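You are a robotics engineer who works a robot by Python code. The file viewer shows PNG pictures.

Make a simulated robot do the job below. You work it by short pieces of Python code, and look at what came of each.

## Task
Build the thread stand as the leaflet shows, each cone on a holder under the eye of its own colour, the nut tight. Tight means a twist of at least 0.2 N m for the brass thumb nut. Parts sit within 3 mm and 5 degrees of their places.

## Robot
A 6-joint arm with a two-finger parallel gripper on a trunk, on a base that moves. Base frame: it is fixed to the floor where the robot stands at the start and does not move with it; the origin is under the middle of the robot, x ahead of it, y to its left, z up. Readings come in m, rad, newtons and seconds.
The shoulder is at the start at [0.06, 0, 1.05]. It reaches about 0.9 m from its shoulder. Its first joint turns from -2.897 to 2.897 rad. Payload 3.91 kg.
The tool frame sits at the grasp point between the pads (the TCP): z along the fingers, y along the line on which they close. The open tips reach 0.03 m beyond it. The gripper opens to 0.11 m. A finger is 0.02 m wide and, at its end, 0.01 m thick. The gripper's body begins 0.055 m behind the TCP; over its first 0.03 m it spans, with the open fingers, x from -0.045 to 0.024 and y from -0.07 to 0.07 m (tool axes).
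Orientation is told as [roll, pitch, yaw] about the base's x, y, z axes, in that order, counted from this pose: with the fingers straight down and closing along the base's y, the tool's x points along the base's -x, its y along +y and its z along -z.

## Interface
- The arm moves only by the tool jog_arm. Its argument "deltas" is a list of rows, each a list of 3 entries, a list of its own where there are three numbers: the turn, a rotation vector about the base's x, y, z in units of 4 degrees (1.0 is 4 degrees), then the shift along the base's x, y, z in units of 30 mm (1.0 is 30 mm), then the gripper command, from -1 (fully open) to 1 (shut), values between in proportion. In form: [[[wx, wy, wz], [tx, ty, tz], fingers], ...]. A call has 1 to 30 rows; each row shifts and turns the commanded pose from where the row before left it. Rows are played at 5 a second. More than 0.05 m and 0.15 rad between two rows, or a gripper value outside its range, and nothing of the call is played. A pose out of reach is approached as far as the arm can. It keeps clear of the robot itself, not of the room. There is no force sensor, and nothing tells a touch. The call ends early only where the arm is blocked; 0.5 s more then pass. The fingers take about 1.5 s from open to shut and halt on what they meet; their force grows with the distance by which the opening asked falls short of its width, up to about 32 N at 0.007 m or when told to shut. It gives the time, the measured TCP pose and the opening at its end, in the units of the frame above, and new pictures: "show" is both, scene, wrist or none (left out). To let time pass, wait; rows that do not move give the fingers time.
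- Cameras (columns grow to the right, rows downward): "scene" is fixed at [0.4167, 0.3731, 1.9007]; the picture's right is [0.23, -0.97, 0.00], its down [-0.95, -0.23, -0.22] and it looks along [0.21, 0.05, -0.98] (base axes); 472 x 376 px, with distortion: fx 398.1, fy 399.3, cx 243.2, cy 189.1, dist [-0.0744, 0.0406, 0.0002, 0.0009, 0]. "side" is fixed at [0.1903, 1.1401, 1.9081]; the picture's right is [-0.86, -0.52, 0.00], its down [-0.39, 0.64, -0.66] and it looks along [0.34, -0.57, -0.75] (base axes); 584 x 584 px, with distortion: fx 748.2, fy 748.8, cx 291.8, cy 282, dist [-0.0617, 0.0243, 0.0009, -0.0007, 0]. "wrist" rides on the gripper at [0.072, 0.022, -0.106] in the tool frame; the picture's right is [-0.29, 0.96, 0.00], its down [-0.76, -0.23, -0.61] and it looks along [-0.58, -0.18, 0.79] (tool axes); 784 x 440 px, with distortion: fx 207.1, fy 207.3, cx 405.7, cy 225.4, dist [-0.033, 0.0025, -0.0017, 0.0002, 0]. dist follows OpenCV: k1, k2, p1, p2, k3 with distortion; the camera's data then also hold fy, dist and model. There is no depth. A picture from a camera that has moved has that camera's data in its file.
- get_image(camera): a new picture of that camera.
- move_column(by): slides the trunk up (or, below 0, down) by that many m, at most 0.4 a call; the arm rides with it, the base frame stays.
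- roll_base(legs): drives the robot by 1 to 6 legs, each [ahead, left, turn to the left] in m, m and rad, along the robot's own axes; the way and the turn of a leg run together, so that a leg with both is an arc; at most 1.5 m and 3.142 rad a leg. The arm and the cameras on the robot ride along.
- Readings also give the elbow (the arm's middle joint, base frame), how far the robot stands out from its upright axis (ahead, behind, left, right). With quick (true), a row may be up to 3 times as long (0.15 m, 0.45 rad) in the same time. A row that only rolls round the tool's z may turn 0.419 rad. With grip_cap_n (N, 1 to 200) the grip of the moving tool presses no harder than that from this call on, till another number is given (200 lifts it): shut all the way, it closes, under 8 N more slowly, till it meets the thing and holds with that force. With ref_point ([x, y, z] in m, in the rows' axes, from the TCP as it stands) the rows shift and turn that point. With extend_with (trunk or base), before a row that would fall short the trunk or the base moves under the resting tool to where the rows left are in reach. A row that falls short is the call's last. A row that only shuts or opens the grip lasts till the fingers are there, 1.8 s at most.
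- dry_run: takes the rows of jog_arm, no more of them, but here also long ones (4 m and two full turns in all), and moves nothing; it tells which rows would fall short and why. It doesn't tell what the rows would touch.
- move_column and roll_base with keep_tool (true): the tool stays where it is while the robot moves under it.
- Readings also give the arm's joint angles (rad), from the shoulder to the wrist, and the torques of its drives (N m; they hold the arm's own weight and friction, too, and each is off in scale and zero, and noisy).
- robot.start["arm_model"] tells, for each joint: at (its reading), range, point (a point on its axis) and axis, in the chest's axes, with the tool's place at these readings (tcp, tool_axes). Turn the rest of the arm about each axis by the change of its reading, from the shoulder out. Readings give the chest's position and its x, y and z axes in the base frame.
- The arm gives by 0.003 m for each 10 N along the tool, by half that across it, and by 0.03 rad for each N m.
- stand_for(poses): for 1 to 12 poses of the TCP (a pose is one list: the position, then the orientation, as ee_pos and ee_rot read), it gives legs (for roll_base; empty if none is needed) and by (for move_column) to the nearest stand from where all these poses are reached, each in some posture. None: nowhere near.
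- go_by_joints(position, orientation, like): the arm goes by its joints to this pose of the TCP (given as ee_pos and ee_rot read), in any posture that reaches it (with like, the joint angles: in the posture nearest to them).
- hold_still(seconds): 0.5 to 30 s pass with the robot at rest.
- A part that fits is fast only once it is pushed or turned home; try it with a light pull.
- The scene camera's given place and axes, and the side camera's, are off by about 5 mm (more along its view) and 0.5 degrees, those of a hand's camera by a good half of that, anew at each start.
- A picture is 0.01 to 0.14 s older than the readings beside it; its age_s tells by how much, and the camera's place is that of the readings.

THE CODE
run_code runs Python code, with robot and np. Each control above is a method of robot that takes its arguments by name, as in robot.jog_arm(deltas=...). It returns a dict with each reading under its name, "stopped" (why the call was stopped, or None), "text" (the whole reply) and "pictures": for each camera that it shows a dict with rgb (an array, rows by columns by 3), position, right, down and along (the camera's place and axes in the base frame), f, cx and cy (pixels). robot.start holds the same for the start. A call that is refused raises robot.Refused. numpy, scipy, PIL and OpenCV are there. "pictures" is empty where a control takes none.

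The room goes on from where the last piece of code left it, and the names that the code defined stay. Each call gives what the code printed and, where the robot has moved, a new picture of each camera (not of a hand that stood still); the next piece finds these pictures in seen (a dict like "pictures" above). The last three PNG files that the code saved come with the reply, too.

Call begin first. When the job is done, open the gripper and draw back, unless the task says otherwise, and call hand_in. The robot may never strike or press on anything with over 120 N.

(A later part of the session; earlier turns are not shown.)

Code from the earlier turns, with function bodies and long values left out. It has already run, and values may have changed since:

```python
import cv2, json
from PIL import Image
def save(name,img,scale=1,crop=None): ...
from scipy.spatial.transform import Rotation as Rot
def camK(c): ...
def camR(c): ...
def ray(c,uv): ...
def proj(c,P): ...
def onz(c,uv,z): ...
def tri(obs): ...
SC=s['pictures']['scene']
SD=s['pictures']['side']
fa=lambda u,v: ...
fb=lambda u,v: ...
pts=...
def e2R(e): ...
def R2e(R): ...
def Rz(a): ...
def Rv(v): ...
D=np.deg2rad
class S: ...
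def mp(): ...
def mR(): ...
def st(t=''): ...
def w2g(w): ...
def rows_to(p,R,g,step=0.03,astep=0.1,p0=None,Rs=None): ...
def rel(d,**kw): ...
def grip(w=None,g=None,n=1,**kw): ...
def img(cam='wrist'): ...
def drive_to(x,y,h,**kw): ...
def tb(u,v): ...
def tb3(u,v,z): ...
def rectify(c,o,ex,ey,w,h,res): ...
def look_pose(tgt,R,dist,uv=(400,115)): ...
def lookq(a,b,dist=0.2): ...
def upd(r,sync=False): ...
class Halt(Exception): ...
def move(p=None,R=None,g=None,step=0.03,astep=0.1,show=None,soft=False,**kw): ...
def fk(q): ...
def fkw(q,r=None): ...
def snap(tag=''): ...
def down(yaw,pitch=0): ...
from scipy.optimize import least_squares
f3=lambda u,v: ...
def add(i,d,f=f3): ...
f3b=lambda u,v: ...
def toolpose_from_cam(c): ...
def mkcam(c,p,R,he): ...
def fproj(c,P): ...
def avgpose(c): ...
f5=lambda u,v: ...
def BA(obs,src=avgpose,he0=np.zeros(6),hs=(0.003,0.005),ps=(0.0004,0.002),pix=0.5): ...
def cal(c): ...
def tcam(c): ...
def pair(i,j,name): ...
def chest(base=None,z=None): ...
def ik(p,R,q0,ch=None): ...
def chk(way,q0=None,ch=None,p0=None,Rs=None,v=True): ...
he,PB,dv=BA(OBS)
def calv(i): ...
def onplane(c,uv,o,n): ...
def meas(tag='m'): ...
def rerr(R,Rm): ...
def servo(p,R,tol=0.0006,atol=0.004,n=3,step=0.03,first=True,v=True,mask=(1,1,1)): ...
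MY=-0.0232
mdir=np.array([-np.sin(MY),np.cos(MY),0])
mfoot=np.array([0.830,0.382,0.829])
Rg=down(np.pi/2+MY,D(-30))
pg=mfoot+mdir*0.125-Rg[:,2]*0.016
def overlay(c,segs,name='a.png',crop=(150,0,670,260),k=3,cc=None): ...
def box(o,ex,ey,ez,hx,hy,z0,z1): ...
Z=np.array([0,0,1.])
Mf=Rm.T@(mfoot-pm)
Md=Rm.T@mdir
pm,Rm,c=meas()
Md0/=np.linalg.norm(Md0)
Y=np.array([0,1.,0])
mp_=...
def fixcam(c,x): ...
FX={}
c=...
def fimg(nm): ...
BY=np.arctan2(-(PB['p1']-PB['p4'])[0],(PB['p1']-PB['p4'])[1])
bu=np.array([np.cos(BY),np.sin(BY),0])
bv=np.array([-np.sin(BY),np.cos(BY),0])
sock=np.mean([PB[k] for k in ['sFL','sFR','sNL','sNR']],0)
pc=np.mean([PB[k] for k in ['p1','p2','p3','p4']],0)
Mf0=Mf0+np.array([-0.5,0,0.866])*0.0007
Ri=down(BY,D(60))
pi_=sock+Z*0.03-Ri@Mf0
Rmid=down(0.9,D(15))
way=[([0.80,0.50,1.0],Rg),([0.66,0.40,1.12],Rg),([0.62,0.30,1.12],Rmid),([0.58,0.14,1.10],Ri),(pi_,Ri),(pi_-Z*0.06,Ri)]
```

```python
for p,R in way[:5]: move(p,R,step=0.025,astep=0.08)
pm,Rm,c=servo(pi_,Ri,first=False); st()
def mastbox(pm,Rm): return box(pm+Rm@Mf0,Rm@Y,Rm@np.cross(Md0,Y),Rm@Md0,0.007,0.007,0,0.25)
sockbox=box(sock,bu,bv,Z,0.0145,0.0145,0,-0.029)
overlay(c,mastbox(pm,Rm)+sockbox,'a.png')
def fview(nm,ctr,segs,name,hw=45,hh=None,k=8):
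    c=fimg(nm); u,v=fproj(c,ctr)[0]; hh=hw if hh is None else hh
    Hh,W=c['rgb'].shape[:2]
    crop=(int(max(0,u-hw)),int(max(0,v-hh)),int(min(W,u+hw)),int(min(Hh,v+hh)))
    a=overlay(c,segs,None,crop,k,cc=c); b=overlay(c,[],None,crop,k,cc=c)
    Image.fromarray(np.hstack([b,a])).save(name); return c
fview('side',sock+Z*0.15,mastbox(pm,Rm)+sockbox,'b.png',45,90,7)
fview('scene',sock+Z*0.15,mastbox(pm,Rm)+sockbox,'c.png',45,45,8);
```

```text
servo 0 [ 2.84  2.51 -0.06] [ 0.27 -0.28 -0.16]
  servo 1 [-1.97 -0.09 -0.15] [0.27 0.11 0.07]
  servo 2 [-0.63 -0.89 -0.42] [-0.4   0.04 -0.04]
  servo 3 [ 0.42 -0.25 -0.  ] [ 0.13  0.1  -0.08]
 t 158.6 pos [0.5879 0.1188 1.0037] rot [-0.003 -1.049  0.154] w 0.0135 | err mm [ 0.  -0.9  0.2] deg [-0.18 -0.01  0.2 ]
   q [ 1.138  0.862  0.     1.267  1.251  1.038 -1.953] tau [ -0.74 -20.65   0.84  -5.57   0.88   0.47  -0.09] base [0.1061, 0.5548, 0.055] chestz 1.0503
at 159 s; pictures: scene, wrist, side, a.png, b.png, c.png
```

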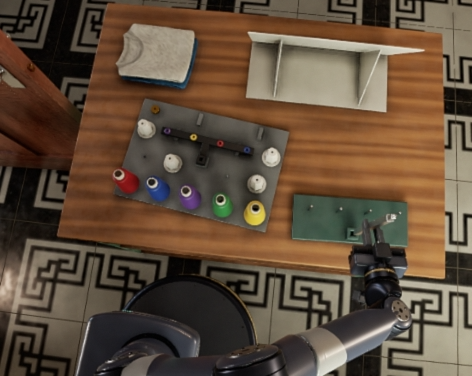

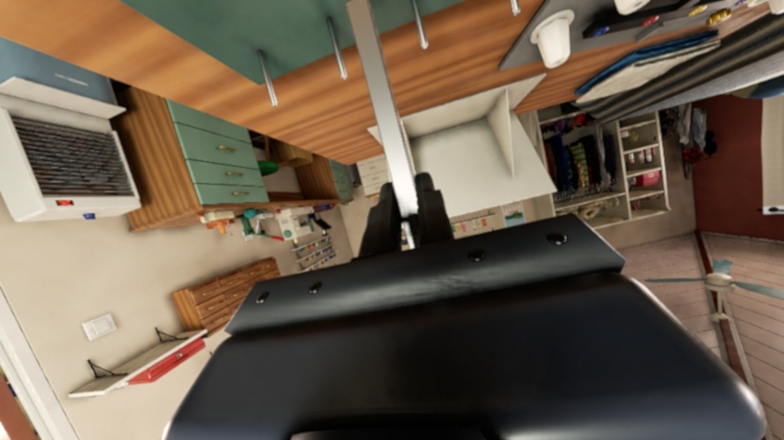

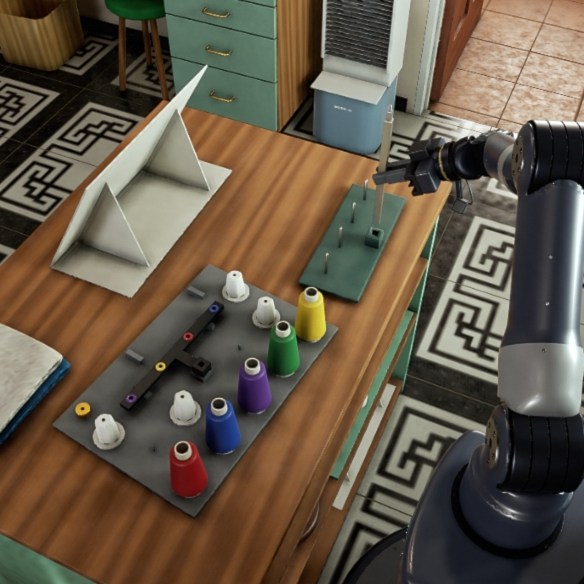

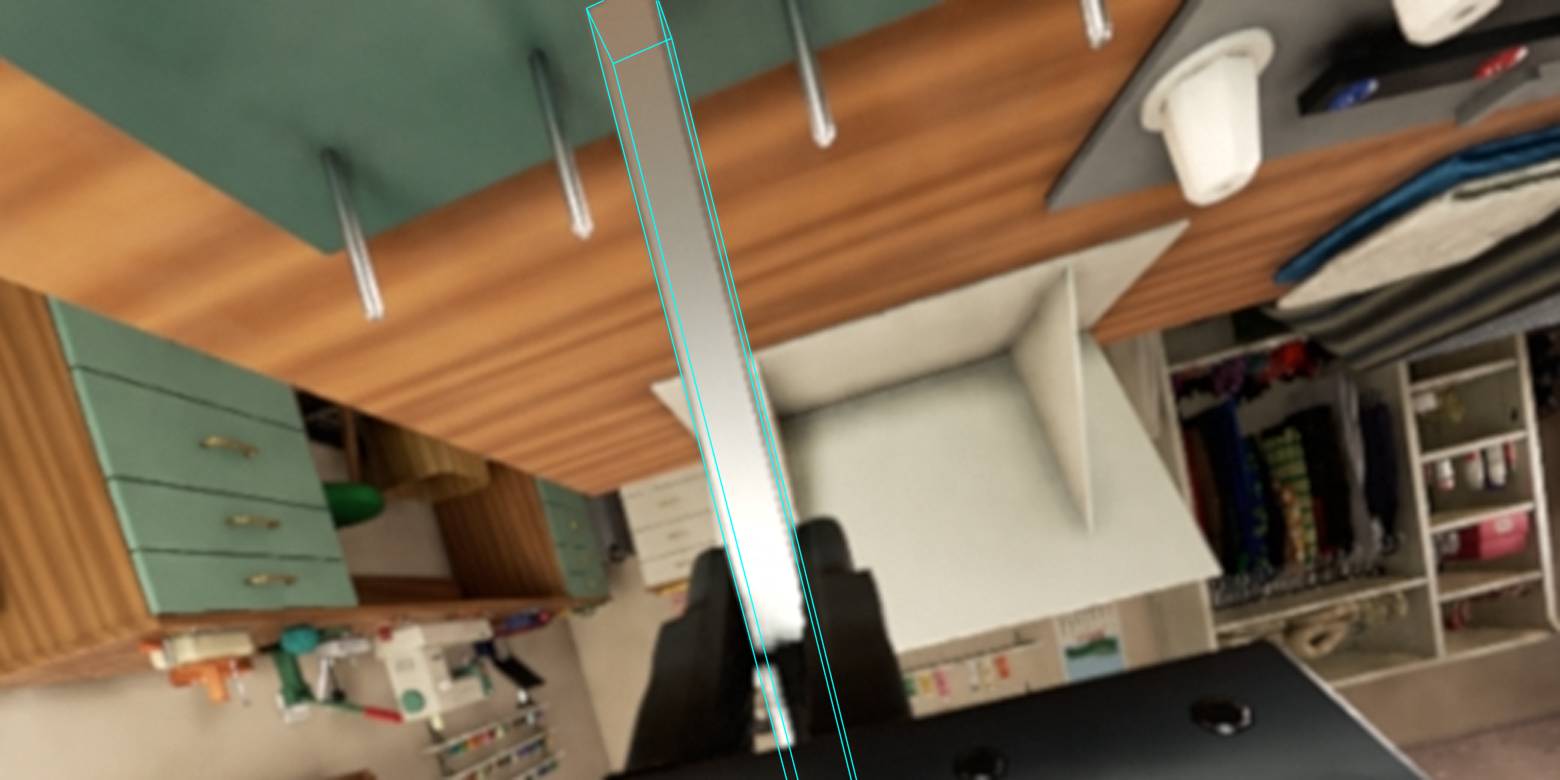

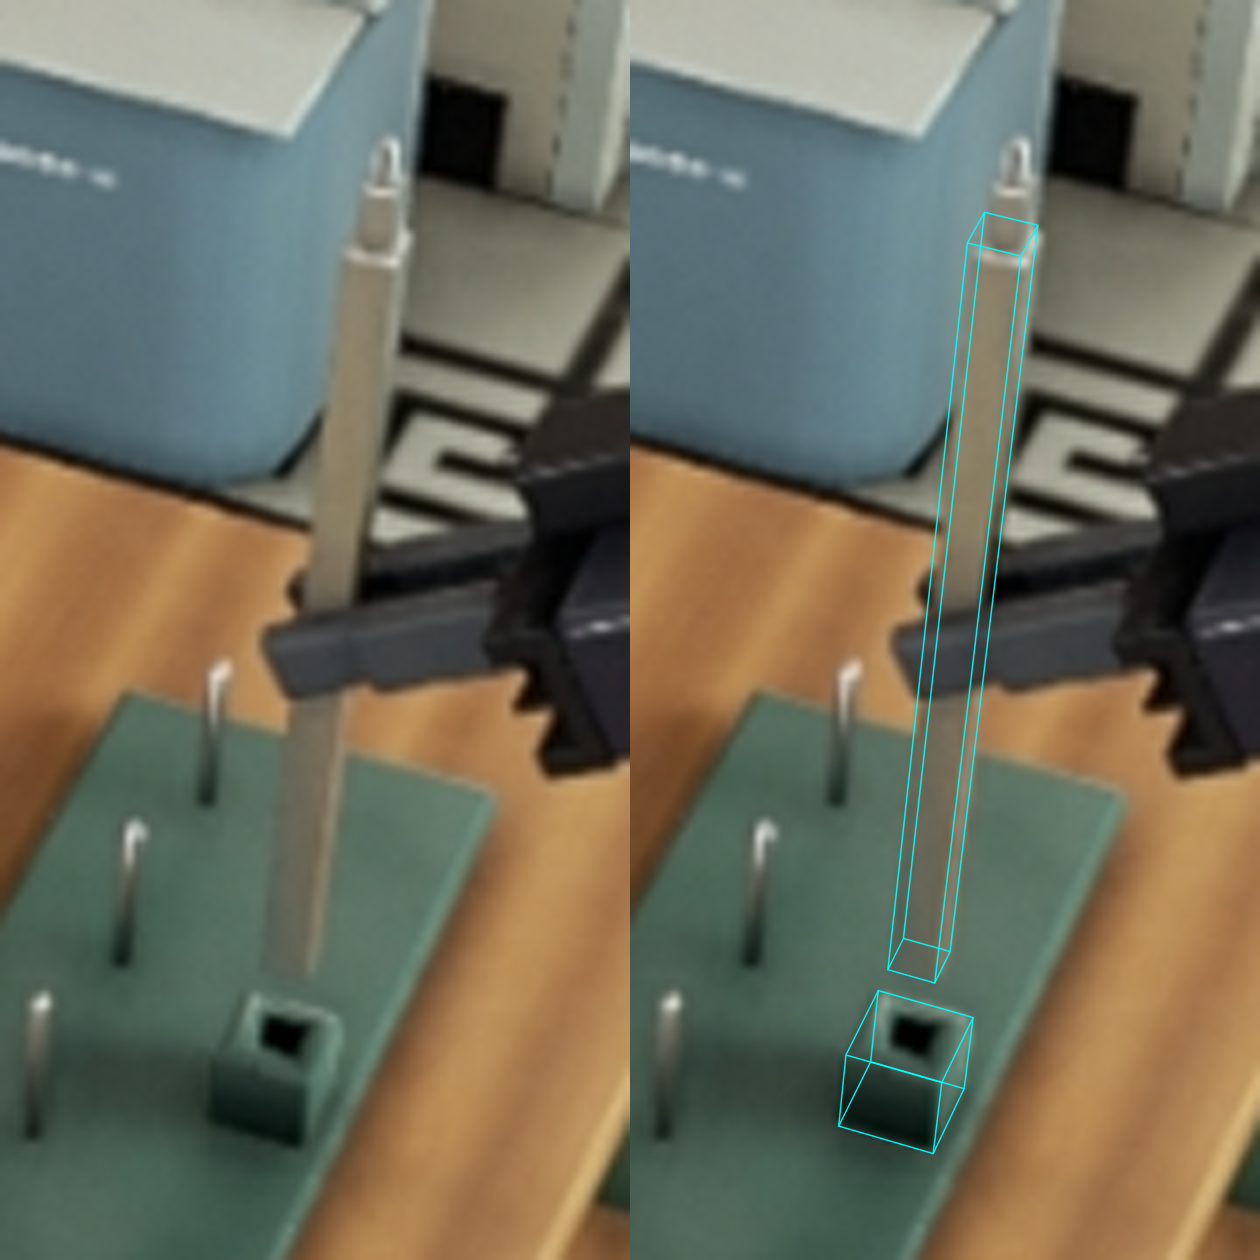

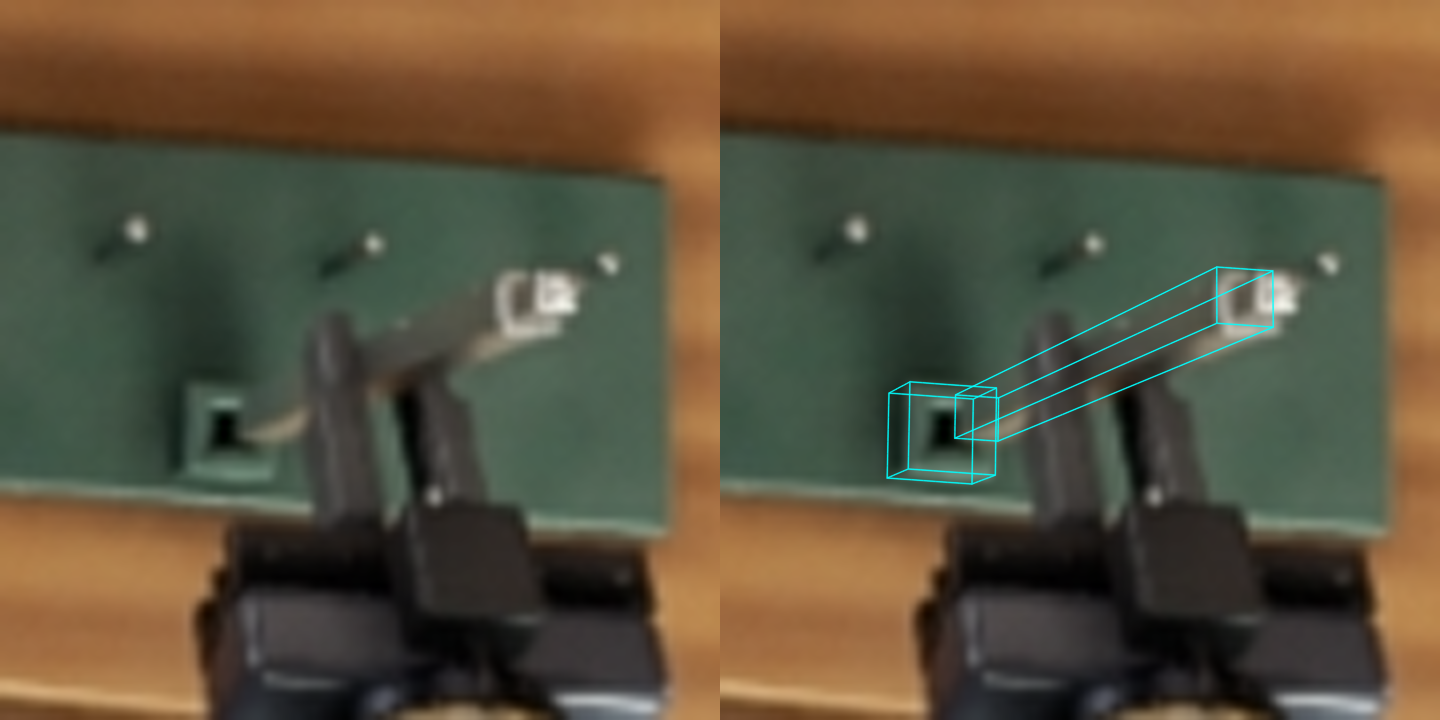

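```python
IDX=[0,1,3,4,5,6]
def jac(q,r=None):
    r=S.r if r is None else r
    pp,RR=fkw(q,r);J=np.zeros((6,6))
    for n,i in enumerate(IDX):
        q2=np.array(q,float);q2[i]+=1e-5;p2,R2=fkw(q2,r)
        J[:,n]=np.concatenate([p2-pp,Rot.from_matrix(R2@RR.T).as_rotvec()])/1e-5
    return J
def tau(): return np.array(S.r['joint torques'])[IDX]
SIG=np.array([0.35,0.5,0.3,0.1,0.1,0.04])
def force(t0):
    # force that the tool puts on the world (N), assuming it acts at the TCP
    J=jac(S.r['joint angles']); A=J[:3].T/SIG[:,None]
    return np.linalg.lstsq(A,(tau()-t0)/SIG,rcond=None)[0]
def descend(pt,Rt,dz,stepz,pref,fmax=10,xy=True,lag=0.003):
    # pt: target TCP xy; go down dz in steps, keeping xy on target
    t0=tau(); pm,Rm,c=meas(); z0=pm[2]; done=0; e=np.array(pt)-pm; 
    while done<dz-1e-6:
        d=min(stepz,dz-done); done+=d
        corr=np.array([e[0],e[1],0])*(0.5 if xy else 0)
        move(S.p+corr-Z*d,step=0.004)
        pm,Rm,c=meas(); e=np.array(pt)-pm; F=force(t0); lg=pm[2]-(z0-done)
        print('ref',np.round((pm+Rm@pref)*1000,1),'exy',np.round(e[:2]*1000,1),'lag %.1f'%(lg*1000),'rot',np.round(np.rad2deg(rerr(Rt,Rm)),2),'F',np.round(F,1),'w',S.r['width'])
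        if -F[2]>fmax or lg>lag: print('contact'); break
    return pm,Rm,c
rel([0,0,-0.025],step=0.008)
pm,Rm,c=servo(pi_-Z*0.026,Ri,first=False,tol=0.0008,atol=0.006,n=2)
print(sock)
pm,Rm,c=descend(pi_,Ri,0.02,0.004,Mf0)
overlay(c,mastbox(pm,Rm)+sockbox,'a.png')
fview('side',sock+Z*0.12,mastbox(pm,Rm)+sockbox,'b.png',45,90,7);
```

```text
servo 0 [0.42 0.12 0.01] [ 0.07  0.07 -0.01]
[0.6028 0.1206 0.8422]
ref [602.  120.5 842.9] exy [0.8 0. ] lag 0.7 rot [ 0.04  0.04 -0.01] F [-1.2  0.   0.8] w 0.0135
ref [602.2 120.4 838.5] exy [0.7 0.1] lag 0.3 rot [ 0.04  0.06 -0.02] F [-0.1 -0.   0.2] w 0.0135
ref [602.6 120.2 834.8] exy [0.3 0.4] lag 0.6 rot [ 0.01  0.09 -0.01] F [-0.4  0.1  0.4] w 0.0135
ref [603.3 121.4 830.8] exy [-0.3 -0.5] lag 0.6 rot [-0.14  0.13 -0.08] F [-1.6 -0.6  0.9] w 0.0135
ref [603.2 120.  825.7] exy [-0.2  0.5] lag -0.5 rot [ 0.05  0.09 -0.02] F [-0.7  0.3  0.7] w 0.0135
at 163 s; pictures: scene, wrist, side, a.png, b.png
```

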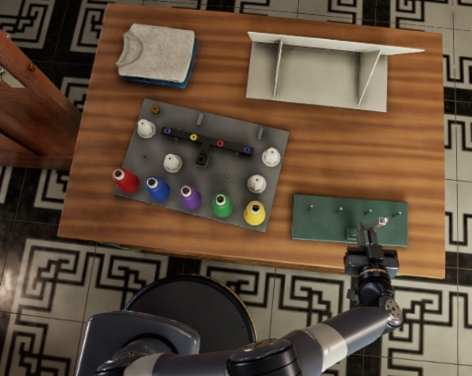

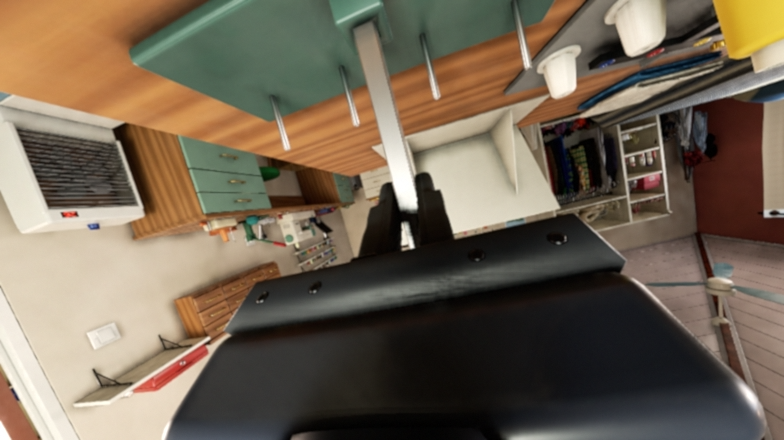

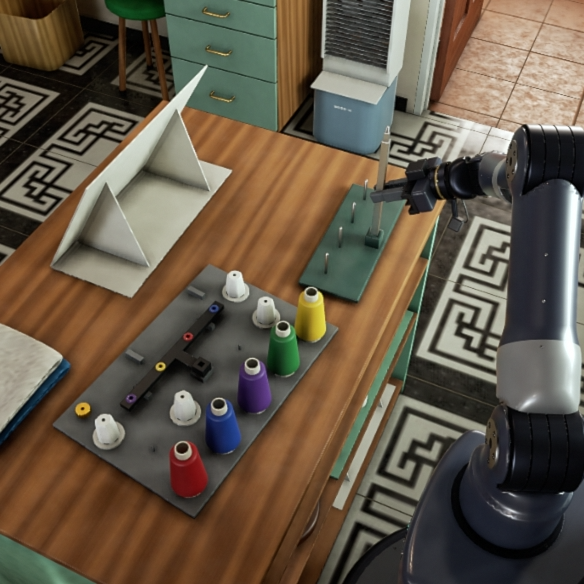

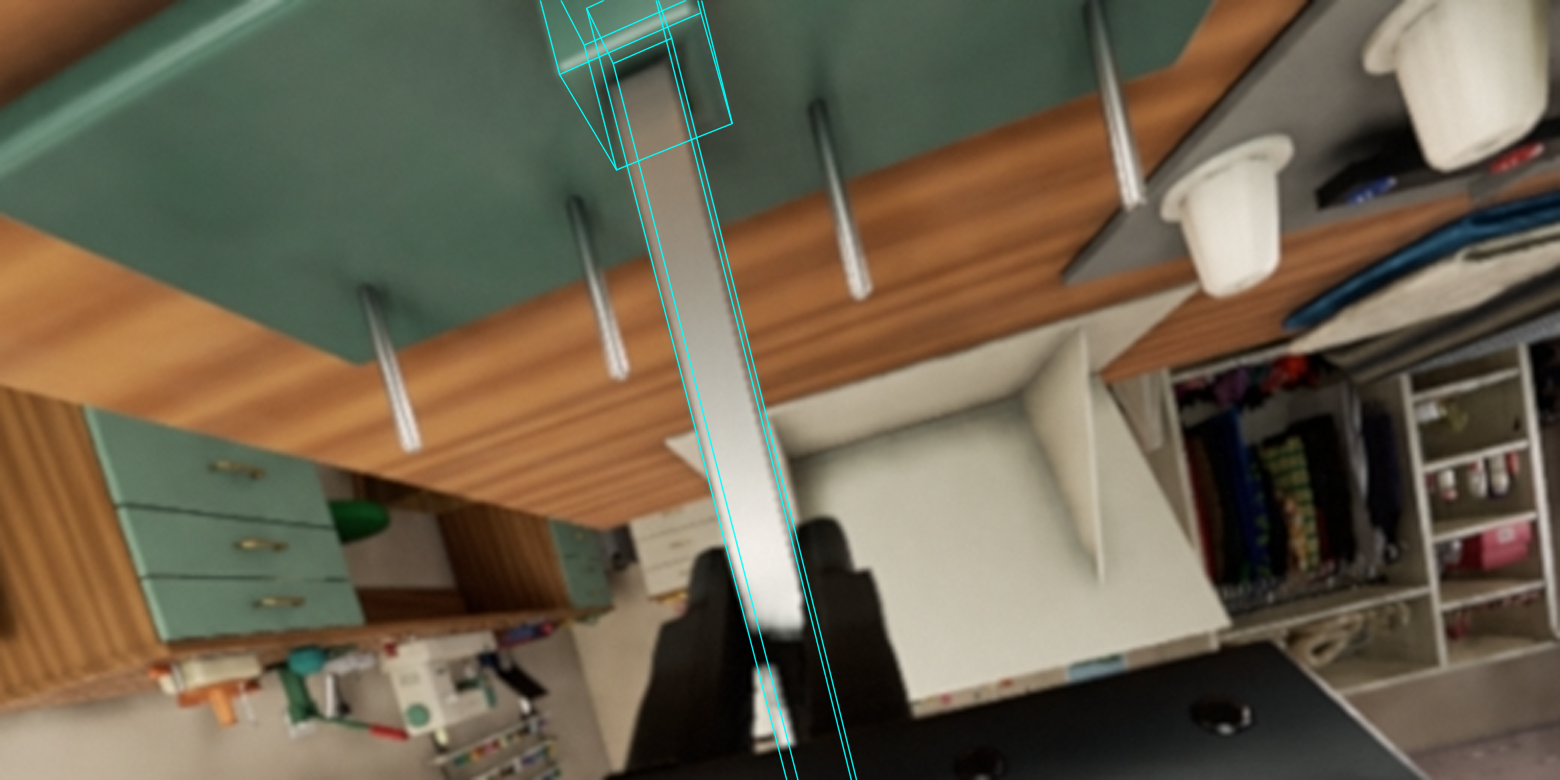

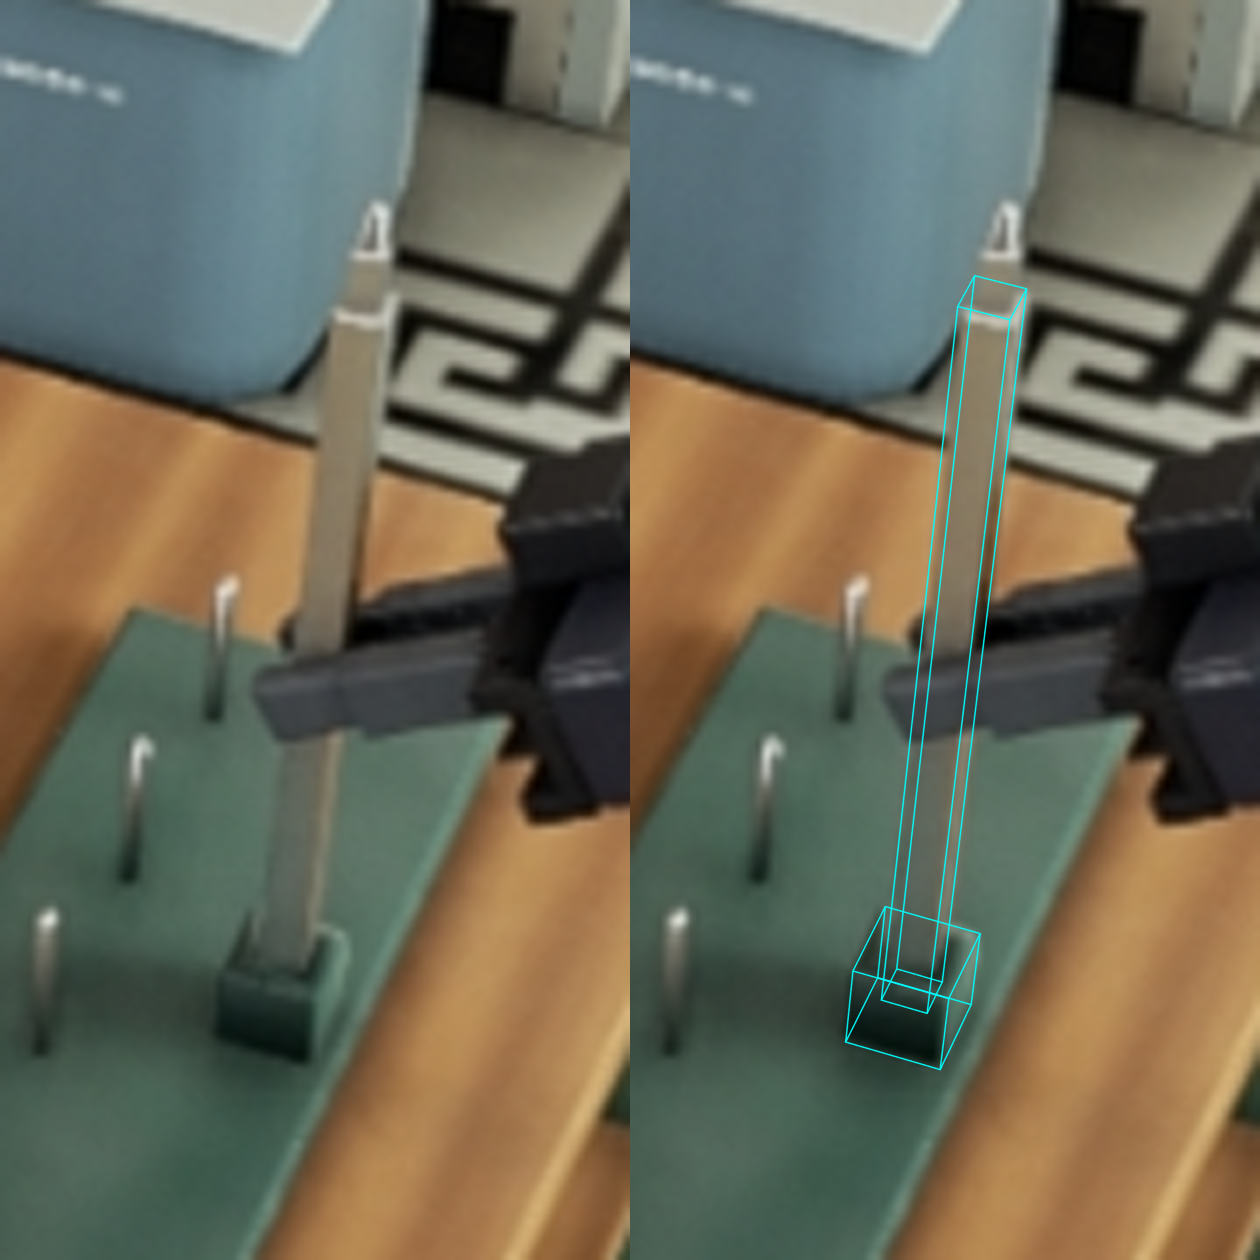

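```python
pm,Rm,c=descend(pi_,Ri,0.022,0.002,Mf0,fmax=14,lag=0.004)
overlay(c,mastbox(pm,Rm)+sockbox,'a.png')
fview('side',sock+Z*0.12,mastbox(pm,Rm)+sockbox,'b.png',45,90,7);
```

```text
ref [603.6 120.6 825.6] exy [-0.7 -0.2] lag 1.9 rot [0.13 0.03 0.  ] F [ 0.7 -0.1 -0.5] w 0.0135
ref [602.9 120.9 822.9] exy [ 0.1 -0.4] lag 1.2 rot [0.07 0.12 0.04] F [-1.3  0.4  0.8] w 0.0135
ref [602.9 120.5 819.3] exy [-0.1  0.1] lag -0.4 rot [0.02 0.01 0.03] F [-0.7 -0.4  0.2] w 0.0135
ref [602.5 120.  819.5] exy [0.7 1. ] lag 1.8 rot [-0.17  0.16 -0.02] F [ 0.7 -1.4 -1.4] w 0.0135
ref [602.9 120.9 817.7] exy [-0.1  0.2] lag 2.0 rot [-0.21 -0.   -0.05] F [-0.3 -1.3 -0. ] w 0.0135
ref [603.8 120.5 815.4] exy [-1.  -0.1] lag 1.7 rot [0.09 0.01 0.  ] F [-1.8 -0.1 -1.4] w 0.0135
ref [604.  120.6 815.4] exy [-0.9 -0. ] lag 3.7 rot [ 0.01  0.13 -0.05] F [-2.3 -3.4 -8.6] w 0.0135
ref [604.  120.6 815.4] exy [-0.9 -0.1] lag 5.7 rot [ 0.06  0.15 -0.05] F [ -2.6  -1.9 -13. ] w 0.0135
contact
at 167 s; pictures: scene, wrist, side, a.png, b.png
```

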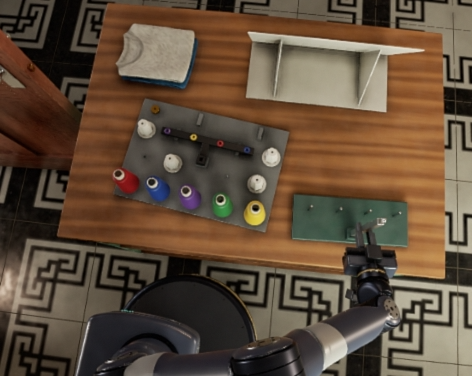

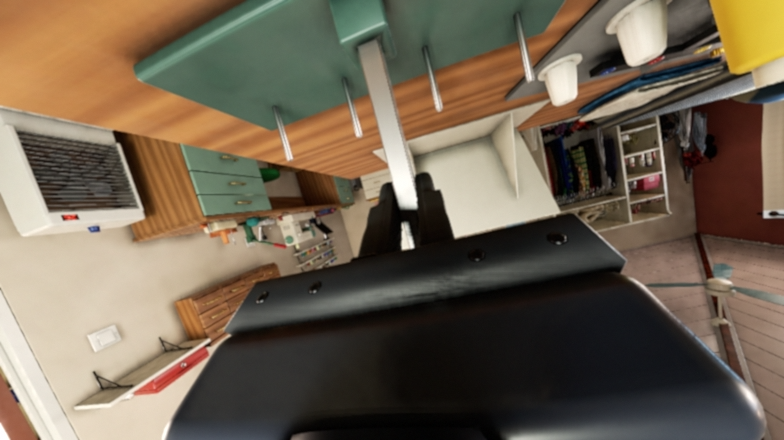

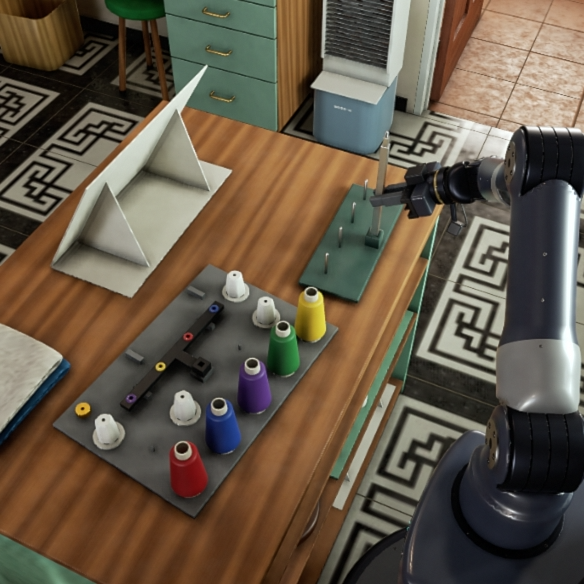

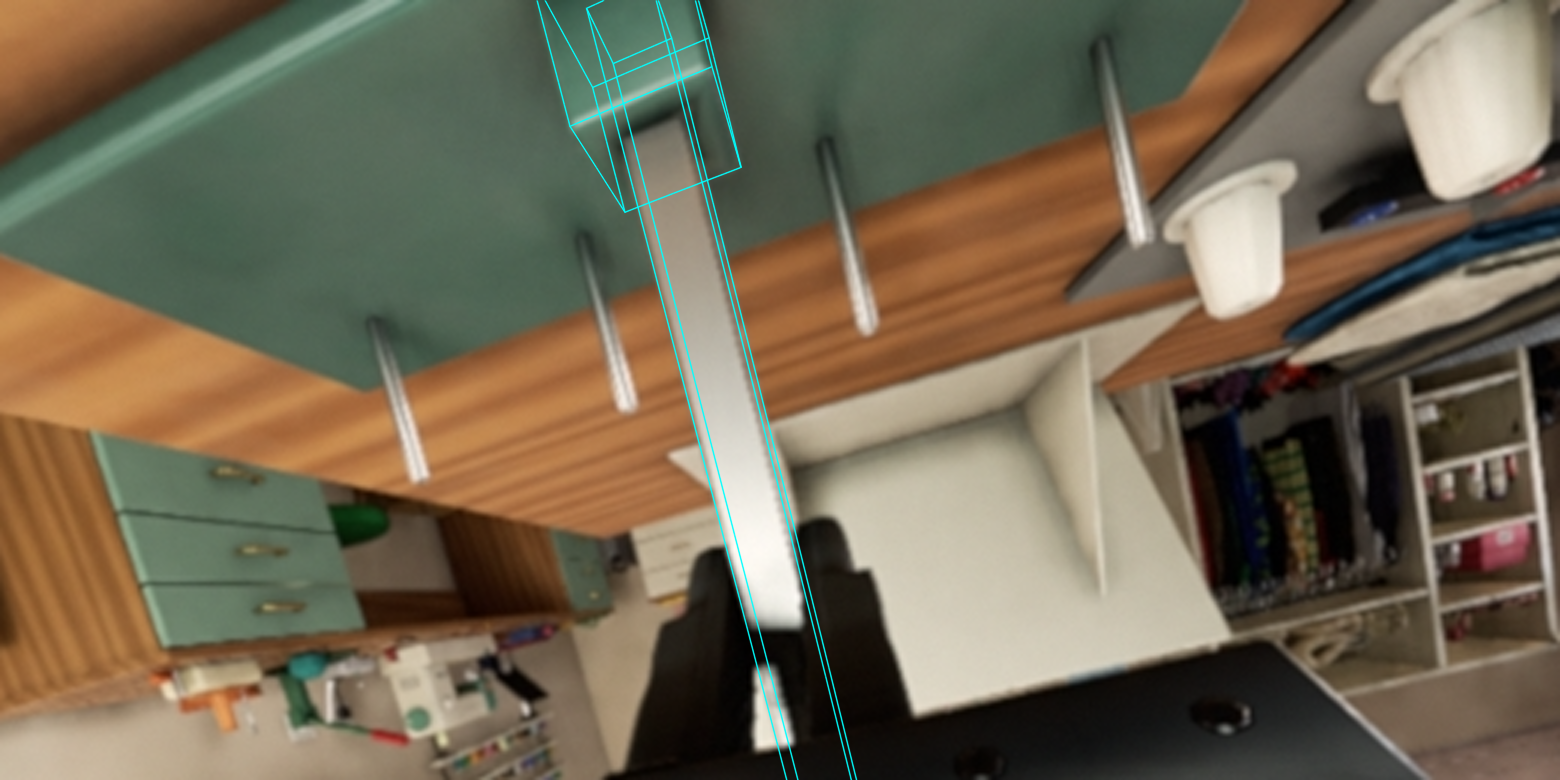

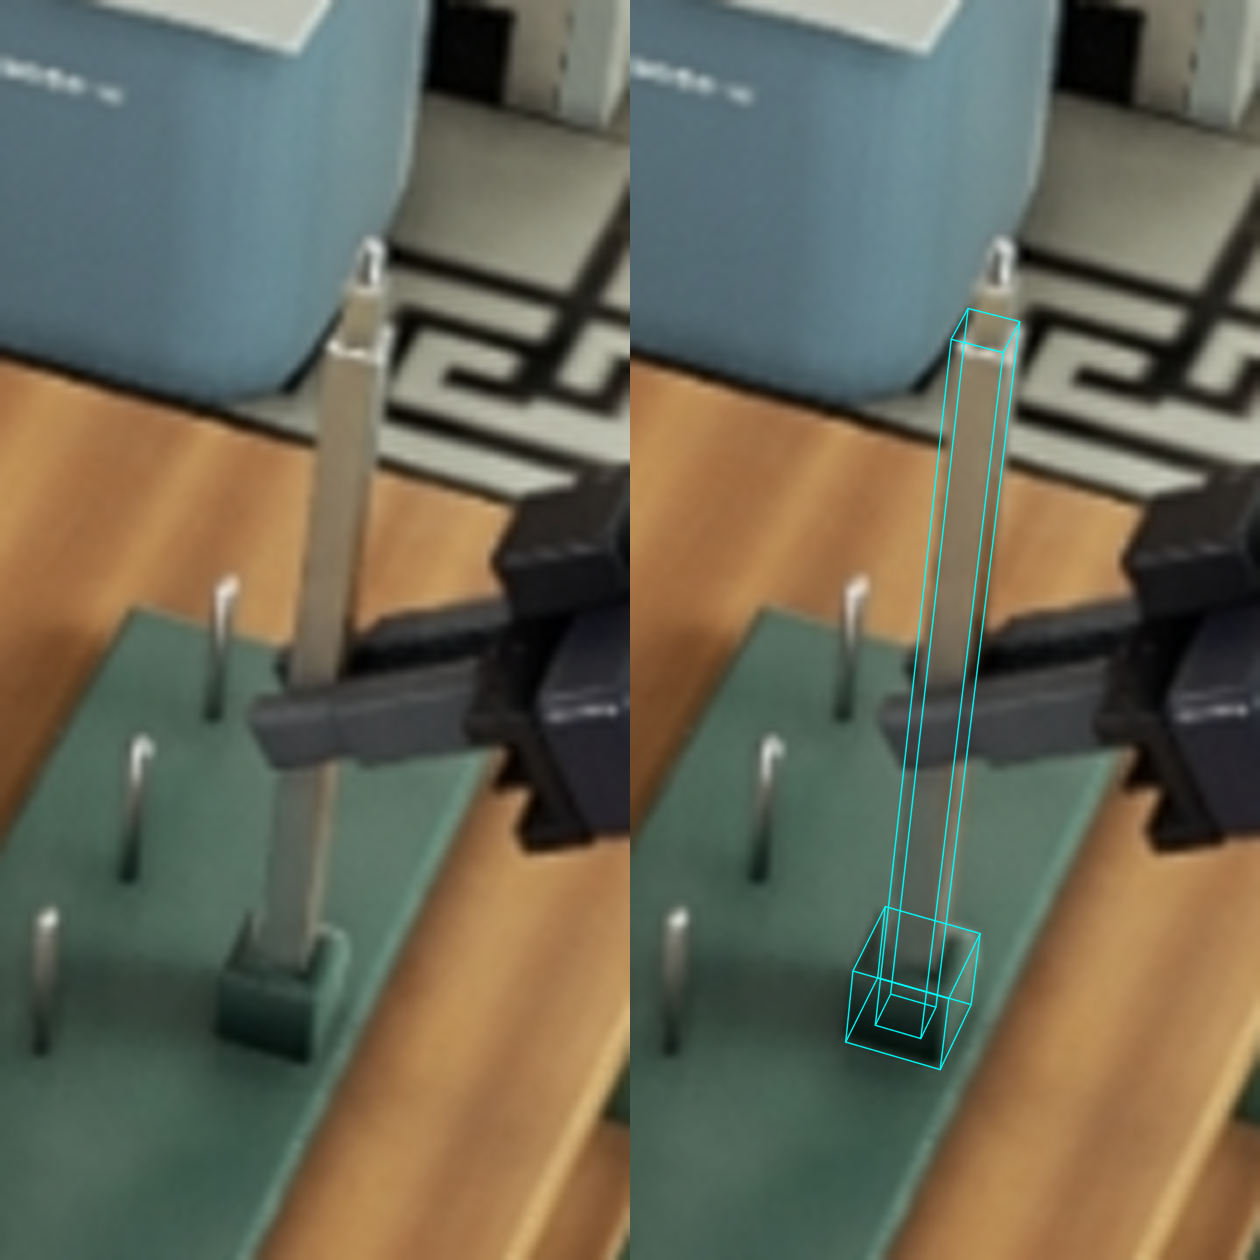

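```python
pm,Rm,c=descend(pi_,Ri,0.008,0.002,Mf0,fmax=18,lag=0.02,xy=False)
st()
```

```text
ref [604.5 120.3 815.4] exy [-1.3  0.1] lag 2.0 rot [ 0.1   0.21 -0.02] F [-1.   0.  -4.1] w 0.0135
ref [604.5 120.4 815.6] exy [-1.  -0.1] lag 4.1 rot [ 0.16  0.36 -0.19] F [-1.3 -0.6 -8.6] w 0.0135
ref [605.4 120.5 814.7] exy [-0.9 -0.2] lag 5.2 rot [ 0.14  0.77 -0.12] F [ -0.8  -1.3 -13. ] w 0.0135
ref [605.  120.3 815.2] exy [-0.   0.1] lag 7.6 rot [ 0.11  0.97 -0.15] F [ -0.7  -1.9 -17.4] w 0.0135
 t 168.8 pos [0.5886 0.1179 0.9466] rot [-0.01  -1.063  0.16 ] w 0.0135 | err mm [ 0.9 -2.4 12.1] deg [-0.25 -0.83  0.19]
   q [ 1.14   0.972  0.     1.276  1.335  1.014 -2.096] tau [ 2.   -2.75  0.83  2.62 -3.3  -2.73 -0.21] base [0.1061, 0.5549, 0.055] chestz 1.0503
at 169 s; pictures: scene, wrist, side
```

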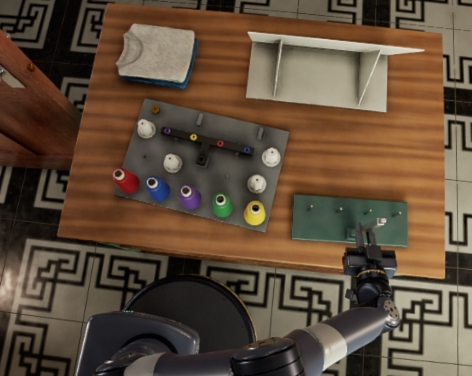

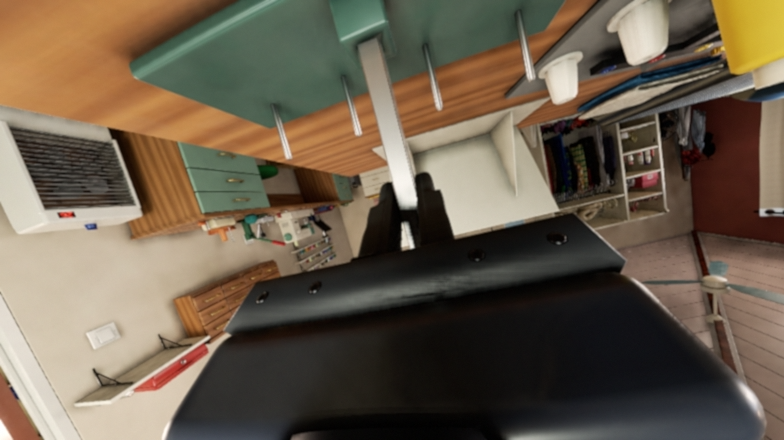

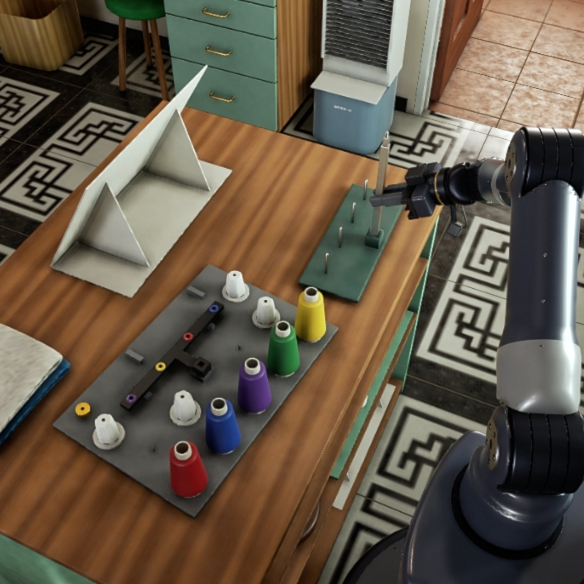

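```python
t_free=np.array([-0.74,-21.3,-5.45,0.9,0.45,-0.09])
rel([0,0,0.009],step=0.004)
for k in range(4):
    rel([0,0,0.002]); pm,Rm,c=meas(); print(np.round((pm+Rm@Mf0)*1000,1),np.round((pm-S.p)*1000,1),np.round(force(t_free),1),tau())
```

```text
[605.  120.5 815.2] [ 0.1 -2.1  1.3] [-4.8 -0.3 -6.8] [  1.11 -18.43  -2.94  -0.59  -0.42   0.02]
[604.9 120.5 815.2] [ 0.5 -2.2 -0.6] [-4.6  0.6  0.2] [  0.59 -22.56  -4.75   0.29   0.35  -0.01]
[604.6 120.5 815.1] [ 0.6 -2.3 -2.7] [-2.   1.4  5.1] [ -0.89 -25.32  -6.55   1.05   1.02  -0.02]
[603.6 120.6 819.1] [-0.7 -2.  -0.7] [-3.7  0.8 -1.4] [  0.5  -20.21  -4.61   0.23   0.4   -0.09]
at 172 s; pictures: scene, wrist, side
```

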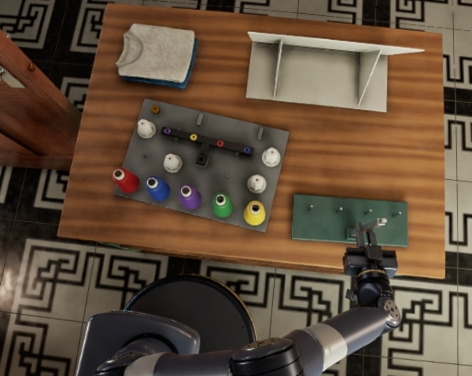

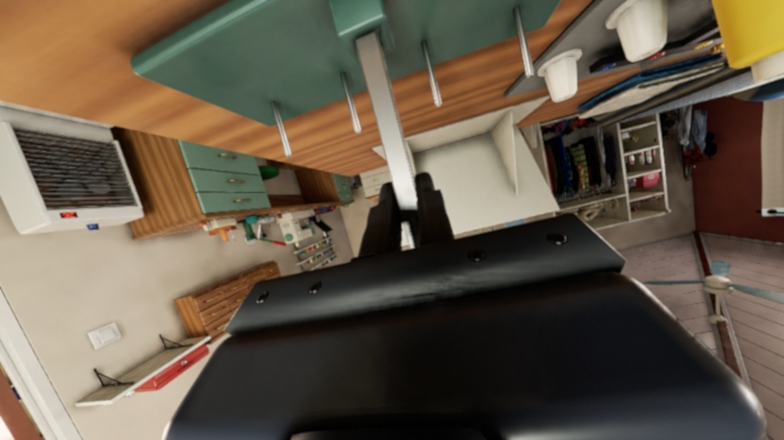

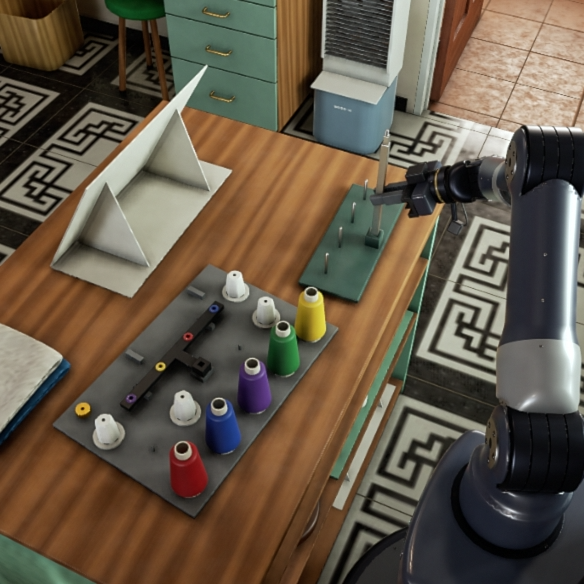

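```python
rel([0.0005,0,-0.002])
for k in range(4):
    rel([0,0,-0.0022]); pm,Rm,c=meas(); print(np.round((pm+Rm@Mf0)*1000,1),np.round((pm-S.p)*1000,1),np.round(force(t_free),1))
rel([0,0,0.0045]); pm,Rm,c=meas(); print(np.round((pm+Rm@Mf0)*1000,1),np.round((pm-S.p)*1000,1),np.round(force(t_free),1))
grip(0.05); st()
rel(-bu*0.06+Z*0.02,step=0.015); st()
pm,Rm,c=meas()
mfoot2=np.array([sock[0],sock[1],0.8152])
overlay(c,box(mfoot2,bu,bv,Z,0.007,0.007,0,0.25)+sockbox,'a.png')
fview('side',sock+Z*0.12,box(mfoot2,bu,bv,Z,0.007,0.007,0,0.25)+sockbox,'b.png',45,90,7);
```

```text
[603.7 121.2 814.3] [-0.6 -1.6 -1.2] [-3.1 -1.2 -2. ]
[603.7 121.2 814.3] [-0.6 -1.6  1. ] [-2.9 -0.1 -8.1]
[603.7 121.1 814.3] [-0.7 -1.5  3.2] [ -2.8  -0.8 -13.7]
[603.7 121.  814.3] [-0.7 -1.5  5.3] [ -4.8  -1.4 -17.9]
[603.7 121.  814.3] [-0.7 -1.5  0.9] [-6.2 -0.2 -7.9]
 t 175.8 pos [0.5864 0.118  0.9458] rot [-0.002 -1.046  0.152] w 0.0499 | err mm [-1.8 -2.3  0.6] deg [-0.18  0.17  0.13]
   q [ 1.14   0.965  0.     1.281  1.316  1.005 -2.084] tau [ -1.02 -21.24   0.87  -5.08   0.65   0.61  -0.06] base [0.106, 0.5548, 0.055] chestz 1.05
 t 177.5 pos [0.5276 0.1079 0.9661] rot [-0.002 -1.047  0.152] w 0.0499 | err mm [-1.3 -3.4  0.9] deg [-0.17  0.11  0.13]
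   q [ 1.25   0.895  0.     1.346  1.258  1.091 -2.105] tau [ -1.09 -19.6    0.86  -5.13   0.65   0.63  -0.05] base [0.1061, 0.5548, 0.055] chestz 1.0501
at 178 s; pictures: scene, wrist, side, a.png, b.png
```

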